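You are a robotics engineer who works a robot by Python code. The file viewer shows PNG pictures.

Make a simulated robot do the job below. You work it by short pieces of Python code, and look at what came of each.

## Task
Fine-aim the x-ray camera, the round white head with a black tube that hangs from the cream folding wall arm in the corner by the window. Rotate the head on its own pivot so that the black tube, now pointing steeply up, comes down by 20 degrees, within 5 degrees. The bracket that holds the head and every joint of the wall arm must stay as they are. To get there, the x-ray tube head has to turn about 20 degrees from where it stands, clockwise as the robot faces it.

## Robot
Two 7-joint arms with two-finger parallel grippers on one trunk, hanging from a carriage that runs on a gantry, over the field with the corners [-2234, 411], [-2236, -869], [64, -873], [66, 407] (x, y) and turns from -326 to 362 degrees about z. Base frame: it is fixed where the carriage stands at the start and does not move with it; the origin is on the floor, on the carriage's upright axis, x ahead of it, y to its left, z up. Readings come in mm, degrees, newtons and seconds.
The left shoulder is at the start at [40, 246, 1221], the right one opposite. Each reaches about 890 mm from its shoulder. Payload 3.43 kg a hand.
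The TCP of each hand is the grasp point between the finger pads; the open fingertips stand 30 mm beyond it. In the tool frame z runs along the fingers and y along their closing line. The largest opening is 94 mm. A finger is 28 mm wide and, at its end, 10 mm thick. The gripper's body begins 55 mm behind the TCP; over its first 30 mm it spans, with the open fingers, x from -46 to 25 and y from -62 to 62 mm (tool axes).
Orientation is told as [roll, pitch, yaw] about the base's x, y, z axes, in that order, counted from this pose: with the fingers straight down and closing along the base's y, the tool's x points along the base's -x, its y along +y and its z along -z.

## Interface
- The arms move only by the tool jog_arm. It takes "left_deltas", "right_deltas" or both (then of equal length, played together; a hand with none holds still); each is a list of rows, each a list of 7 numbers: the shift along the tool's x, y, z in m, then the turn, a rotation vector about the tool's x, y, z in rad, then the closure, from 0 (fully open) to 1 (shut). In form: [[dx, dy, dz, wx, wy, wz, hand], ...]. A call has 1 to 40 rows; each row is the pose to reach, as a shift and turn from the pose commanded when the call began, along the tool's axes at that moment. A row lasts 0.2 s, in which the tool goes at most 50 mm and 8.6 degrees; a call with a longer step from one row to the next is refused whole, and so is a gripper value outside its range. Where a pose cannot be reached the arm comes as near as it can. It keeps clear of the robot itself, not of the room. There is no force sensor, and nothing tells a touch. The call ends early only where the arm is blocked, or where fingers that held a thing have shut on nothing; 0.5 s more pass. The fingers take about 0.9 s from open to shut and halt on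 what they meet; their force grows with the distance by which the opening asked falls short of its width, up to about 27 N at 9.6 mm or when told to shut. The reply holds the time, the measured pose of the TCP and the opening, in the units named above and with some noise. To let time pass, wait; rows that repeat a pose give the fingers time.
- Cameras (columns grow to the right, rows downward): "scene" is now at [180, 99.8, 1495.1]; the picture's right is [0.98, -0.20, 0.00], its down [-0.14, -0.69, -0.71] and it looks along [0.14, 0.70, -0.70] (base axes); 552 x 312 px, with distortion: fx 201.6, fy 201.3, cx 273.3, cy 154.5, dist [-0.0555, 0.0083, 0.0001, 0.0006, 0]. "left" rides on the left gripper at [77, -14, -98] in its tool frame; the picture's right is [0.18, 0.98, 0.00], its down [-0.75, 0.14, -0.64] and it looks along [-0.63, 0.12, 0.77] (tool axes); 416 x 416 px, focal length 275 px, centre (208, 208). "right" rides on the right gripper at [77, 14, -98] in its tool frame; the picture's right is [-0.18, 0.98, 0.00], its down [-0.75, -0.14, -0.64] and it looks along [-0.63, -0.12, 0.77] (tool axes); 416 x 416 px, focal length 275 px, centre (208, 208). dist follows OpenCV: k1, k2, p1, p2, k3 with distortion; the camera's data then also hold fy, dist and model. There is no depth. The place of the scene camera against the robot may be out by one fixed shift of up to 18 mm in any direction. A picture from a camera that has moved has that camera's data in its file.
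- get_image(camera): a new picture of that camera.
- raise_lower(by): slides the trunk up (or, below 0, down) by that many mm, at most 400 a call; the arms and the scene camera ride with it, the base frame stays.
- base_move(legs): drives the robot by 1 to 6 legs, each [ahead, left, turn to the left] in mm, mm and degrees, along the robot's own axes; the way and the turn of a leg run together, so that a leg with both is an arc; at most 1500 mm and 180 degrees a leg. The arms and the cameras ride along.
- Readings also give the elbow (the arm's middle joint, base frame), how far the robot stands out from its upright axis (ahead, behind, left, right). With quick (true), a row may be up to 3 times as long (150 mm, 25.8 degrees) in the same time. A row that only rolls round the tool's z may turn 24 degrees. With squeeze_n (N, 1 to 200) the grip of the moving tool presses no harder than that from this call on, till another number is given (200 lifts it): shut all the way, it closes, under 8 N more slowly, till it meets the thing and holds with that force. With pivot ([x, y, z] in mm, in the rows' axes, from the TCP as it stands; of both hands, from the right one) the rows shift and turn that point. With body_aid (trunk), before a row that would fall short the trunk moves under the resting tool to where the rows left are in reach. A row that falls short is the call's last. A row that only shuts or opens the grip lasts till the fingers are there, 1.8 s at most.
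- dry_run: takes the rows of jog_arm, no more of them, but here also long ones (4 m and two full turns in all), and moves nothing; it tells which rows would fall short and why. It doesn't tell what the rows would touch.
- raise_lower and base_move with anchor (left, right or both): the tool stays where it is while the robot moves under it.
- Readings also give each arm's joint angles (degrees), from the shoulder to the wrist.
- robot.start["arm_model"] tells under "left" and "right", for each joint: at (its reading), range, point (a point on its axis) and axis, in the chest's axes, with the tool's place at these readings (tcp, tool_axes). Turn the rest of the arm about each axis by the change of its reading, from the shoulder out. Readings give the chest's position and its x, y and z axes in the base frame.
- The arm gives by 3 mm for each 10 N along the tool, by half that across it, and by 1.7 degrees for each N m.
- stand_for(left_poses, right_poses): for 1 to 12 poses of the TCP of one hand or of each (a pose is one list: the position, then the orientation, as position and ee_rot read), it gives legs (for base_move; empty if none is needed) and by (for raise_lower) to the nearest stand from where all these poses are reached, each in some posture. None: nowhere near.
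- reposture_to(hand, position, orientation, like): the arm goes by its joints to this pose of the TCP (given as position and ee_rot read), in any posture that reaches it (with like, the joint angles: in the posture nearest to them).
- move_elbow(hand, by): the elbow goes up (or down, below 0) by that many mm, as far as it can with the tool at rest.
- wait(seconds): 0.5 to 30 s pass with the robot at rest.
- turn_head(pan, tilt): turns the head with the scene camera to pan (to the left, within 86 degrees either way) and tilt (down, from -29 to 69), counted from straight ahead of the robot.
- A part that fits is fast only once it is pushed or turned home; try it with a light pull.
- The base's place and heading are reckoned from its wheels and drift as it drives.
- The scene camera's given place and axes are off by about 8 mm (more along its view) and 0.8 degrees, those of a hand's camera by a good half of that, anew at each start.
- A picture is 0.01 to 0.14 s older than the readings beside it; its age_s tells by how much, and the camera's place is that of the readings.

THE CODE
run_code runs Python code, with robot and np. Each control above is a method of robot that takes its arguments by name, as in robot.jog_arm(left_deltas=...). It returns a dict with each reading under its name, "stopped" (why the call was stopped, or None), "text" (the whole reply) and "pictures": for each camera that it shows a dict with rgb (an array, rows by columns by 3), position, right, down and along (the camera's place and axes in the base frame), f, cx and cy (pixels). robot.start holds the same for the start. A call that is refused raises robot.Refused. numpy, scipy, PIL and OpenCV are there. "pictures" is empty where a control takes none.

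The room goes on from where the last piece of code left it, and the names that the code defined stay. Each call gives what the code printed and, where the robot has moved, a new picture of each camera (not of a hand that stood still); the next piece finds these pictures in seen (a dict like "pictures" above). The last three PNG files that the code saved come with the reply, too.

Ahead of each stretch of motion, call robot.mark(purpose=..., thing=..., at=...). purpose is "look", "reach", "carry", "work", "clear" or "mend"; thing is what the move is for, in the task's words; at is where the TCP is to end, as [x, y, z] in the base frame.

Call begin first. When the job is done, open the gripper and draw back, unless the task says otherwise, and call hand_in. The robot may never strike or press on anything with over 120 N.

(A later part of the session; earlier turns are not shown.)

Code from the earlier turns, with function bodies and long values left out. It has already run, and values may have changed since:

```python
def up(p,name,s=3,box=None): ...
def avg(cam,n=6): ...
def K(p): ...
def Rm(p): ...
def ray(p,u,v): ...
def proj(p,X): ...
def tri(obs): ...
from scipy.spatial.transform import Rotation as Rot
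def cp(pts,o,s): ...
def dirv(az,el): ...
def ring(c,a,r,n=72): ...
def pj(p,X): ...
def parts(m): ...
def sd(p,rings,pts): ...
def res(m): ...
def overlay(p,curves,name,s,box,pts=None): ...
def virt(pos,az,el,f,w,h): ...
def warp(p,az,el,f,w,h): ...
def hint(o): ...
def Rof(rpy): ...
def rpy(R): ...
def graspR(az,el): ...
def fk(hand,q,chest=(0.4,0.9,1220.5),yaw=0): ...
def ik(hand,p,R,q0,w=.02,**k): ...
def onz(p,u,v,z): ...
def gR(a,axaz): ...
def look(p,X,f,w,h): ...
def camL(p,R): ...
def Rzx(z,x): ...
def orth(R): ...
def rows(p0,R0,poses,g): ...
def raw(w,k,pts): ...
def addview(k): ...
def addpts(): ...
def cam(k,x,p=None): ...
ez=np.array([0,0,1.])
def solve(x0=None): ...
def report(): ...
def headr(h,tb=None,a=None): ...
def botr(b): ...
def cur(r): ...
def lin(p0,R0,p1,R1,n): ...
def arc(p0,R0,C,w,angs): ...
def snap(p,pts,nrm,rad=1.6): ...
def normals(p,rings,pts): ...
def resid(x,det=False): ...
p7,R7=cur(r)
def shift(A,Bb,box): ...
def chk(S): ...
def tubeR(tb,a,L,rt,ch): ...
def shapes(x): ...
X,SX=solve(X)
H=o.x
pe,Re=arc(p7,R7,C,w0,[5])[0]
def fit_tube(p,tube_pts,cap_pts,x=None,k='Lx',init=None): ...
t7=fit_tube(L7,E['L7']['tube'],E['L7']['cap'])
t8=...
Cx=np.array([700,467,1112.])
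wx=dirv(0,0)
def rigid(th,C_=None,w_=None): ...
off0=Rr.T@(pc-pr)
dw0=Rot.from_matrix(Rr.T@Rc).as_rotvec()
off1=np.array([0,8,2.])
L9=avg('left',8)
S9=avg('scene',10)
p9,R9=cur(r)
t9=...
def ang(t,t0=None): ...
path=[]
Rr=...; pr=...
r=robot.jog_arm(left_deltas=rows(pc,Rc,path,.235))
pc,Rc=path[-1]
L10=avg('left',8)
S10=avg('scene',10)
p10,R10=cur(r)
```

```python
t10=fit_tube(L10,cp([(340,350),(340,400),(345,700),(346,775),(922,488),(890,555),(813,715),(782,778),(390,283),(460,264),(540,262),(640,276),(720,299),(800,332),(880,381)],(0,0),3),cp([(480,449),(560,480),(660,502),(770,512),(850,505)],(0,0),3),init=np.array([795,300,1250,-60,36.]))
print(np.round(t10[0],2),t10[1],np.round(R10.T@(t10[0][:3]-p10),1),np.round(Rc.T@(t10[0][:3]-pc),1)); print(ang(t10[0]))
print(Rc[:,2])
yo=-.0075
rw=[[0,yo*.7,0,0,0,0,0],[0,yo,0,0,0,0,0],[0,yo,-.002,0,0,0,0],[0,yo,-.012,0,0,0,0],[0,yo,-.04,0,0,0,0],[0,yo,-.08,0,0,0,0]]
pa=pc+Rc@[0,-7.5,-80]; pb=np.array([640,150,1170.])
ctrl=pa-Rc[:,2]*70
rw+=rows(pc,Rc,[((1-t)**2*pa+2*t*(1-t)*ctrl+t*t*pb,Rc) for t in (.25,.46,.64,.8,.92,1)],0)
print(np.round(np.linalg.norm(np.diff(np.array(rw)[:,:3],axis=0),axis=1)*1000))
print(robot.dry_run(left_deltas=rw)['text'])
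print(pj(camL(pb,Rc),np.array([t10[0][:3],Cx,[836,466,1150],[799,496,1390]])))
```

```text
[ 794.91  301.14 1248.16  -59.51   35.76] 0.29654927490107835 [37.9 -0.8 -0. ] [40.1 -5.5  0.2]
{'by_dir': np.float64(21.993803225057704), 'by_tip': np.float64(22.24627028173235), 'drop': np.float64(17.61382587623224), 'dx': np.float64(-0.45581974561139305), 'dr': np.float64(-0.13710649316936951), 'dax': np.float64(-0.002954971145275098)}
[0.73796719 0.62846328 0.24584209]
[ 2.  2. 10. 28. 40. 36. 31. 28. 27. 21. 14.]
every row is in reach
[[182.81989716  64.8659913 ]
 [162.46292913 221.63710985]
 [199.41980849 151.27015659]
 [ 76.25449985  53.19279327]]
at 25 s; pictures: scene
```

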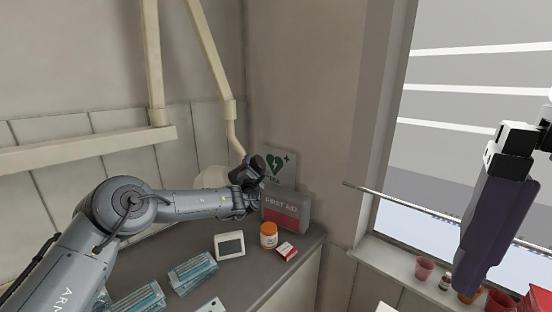

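```python
for i in range(6): rw[i][1]*=6.5/7.5
robot.mark(purpose="clear",thing="black tube of the x-ray tube head",at=list(map(float,pb)))
r=robot.jog_arm(left_deltas=rw); print(r['stopped'],r['text'])
L11=avg('left',8); S11=avg('scene',10)
chk(S11)
Q=Rot.from_rotvec(wx*np.radians(22.1)).as_matrix()
Sh=shapes(X)
cv=[(c-Cx)@Q.T+Cx for c in headr(H)[:3]+Sh['tube'][:2]]+[ring(np.r_[X['lo'],z],ez,17.1) for z in (1150,1200)]+[ring(np.r_[X['up'][:2],z],ez,17.1) for z in (1330,1380)]
overlay(cam('Lx',X,L11),cv,'o1.png',3,(0,0,416,416))
overlay(cam('Sx',X,S11),cv,'o2.png',9,(170,90,320,230))
```

```text
None time_s: 27.6
left_position: [638.9, 148.3, 1175.0]
left_ee_rot: [-107.4, 36.2, 120.1]
left_opening: 93.3
left_joint angles: [-44.3, 130.1, 18.0, 114.8, -8.6, -92.3, -93.2]
left_elbow: [269.0, 179.7, 1361.8]
right_position: [443.4, -305.5, 1457.5]
right_ee_rot: [0.1, 0.1, 0.2]
right_opening: 93.9
right_joint angles: [154.5, 2.0, -128.4, 60.6, 56.8, 115.1, -77.4]
right_elbow: [258.6, -549.7, 1518.2]
left joints allow a turn about the tool's z of: [120.0, -320.0]
trunk travel left (down, up): [-374.0, 407.0]
robot x, y, heading: [54.1, -321.0, 0.4]
stands out: [647.0, 94.0, 583.0, 319.0]
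chest position: [52.7, -319.3, 1220.8]
chest axes: [[1.0, 0.0057, 0.0], [-0.0057, 1.0, 0.0], [0.0, 0.0, 1.0]]
head pan, tilt: [42.1, 20.0]
{'collar': [0.04, 0.26], 'bend': [0.12, 0.36], 'post': [0.13, 0.3], 'link': [0.02, 0.15], 'sign(ref)': [-0.02, 0.18], 'rod(ref)': [-0.04, 0.13]}
at 28 s; pictures: scene, left, o1.png, o2.png
```

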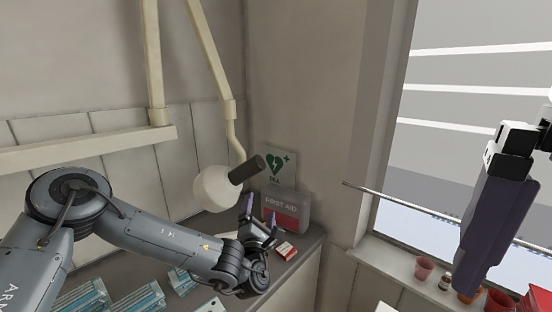

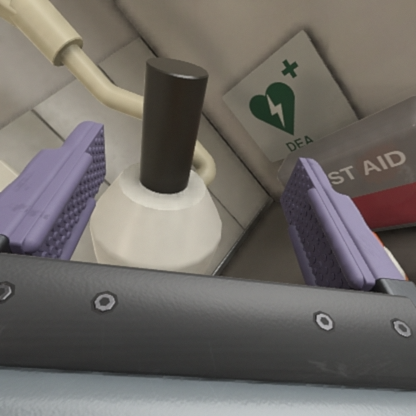

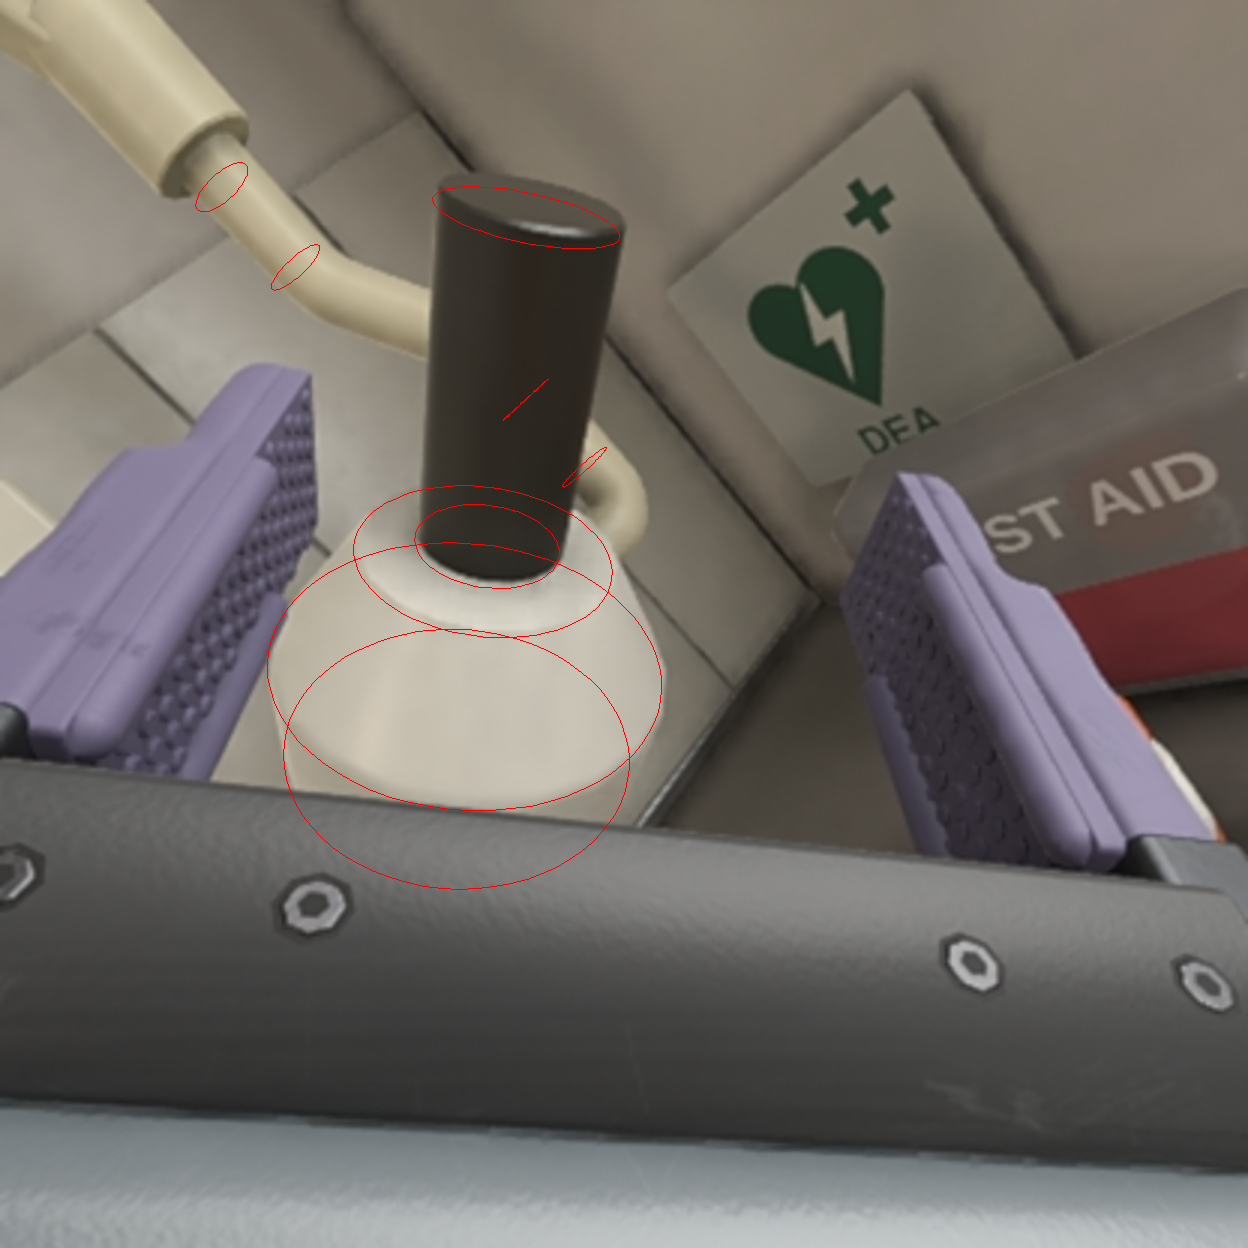

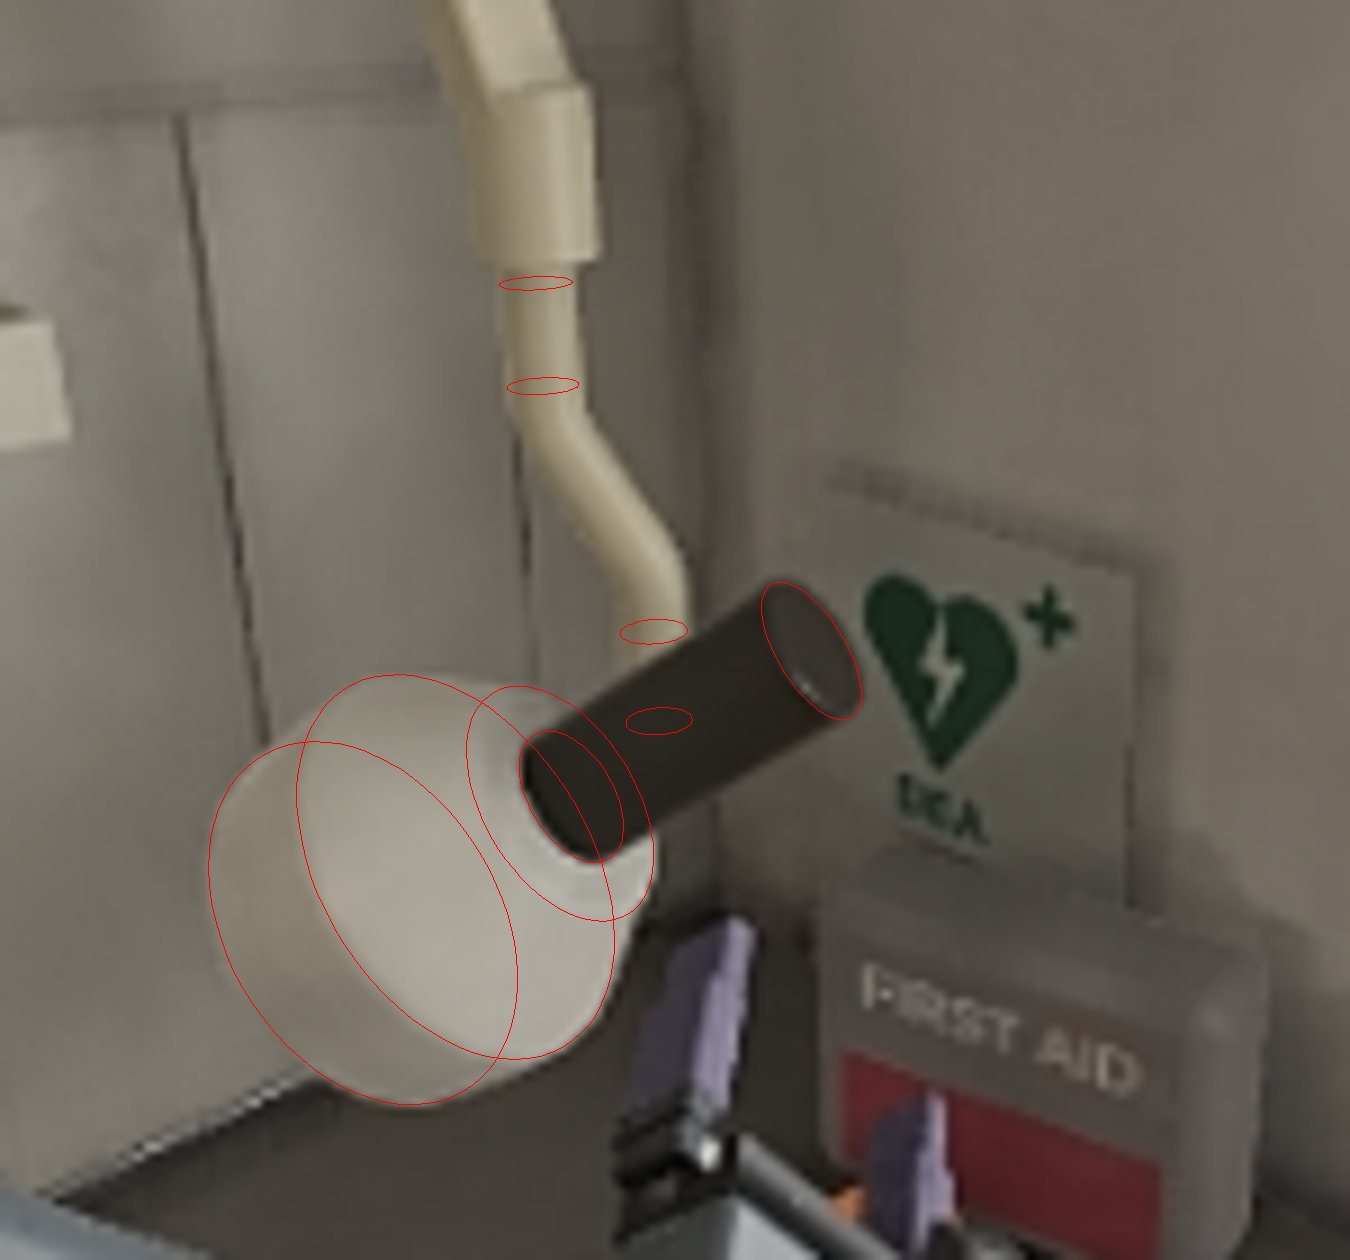

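```python
robot.wait(seconds=2)
L12=avg('left',6); S12=avg('scene',8)
print('tube tip drift px',shift(L11,L12,(138,50,216,110)),'sign',shift(L11,L12,(245,55,305,140)),'scene',shift(S11,S12,(235,152,265,182)))
chk(S12)
```

```text
tube tip drift px [-0.18  0.37] sign [-0.03  0.36] scene [ 0.01 -0.  ]
{'collar': [0.03, 0.26], 'bend': [0.1, 0.4], 'post': [0.13, 0.32], 'link': [0.05, 0.23], 'sign(ref)': [-0.03, 0.19], 'rod(ref)': [-0.03, 0.15]}
at 30 s; pictures: scene
```

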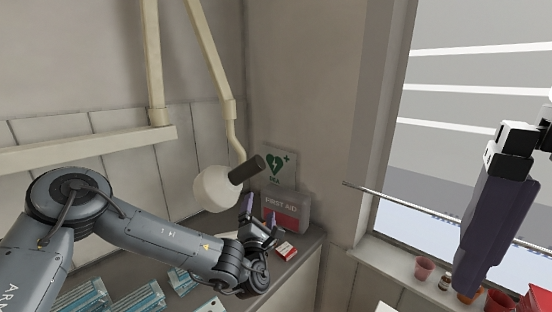

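Request:
hand_in()

```text
Handed in.
```

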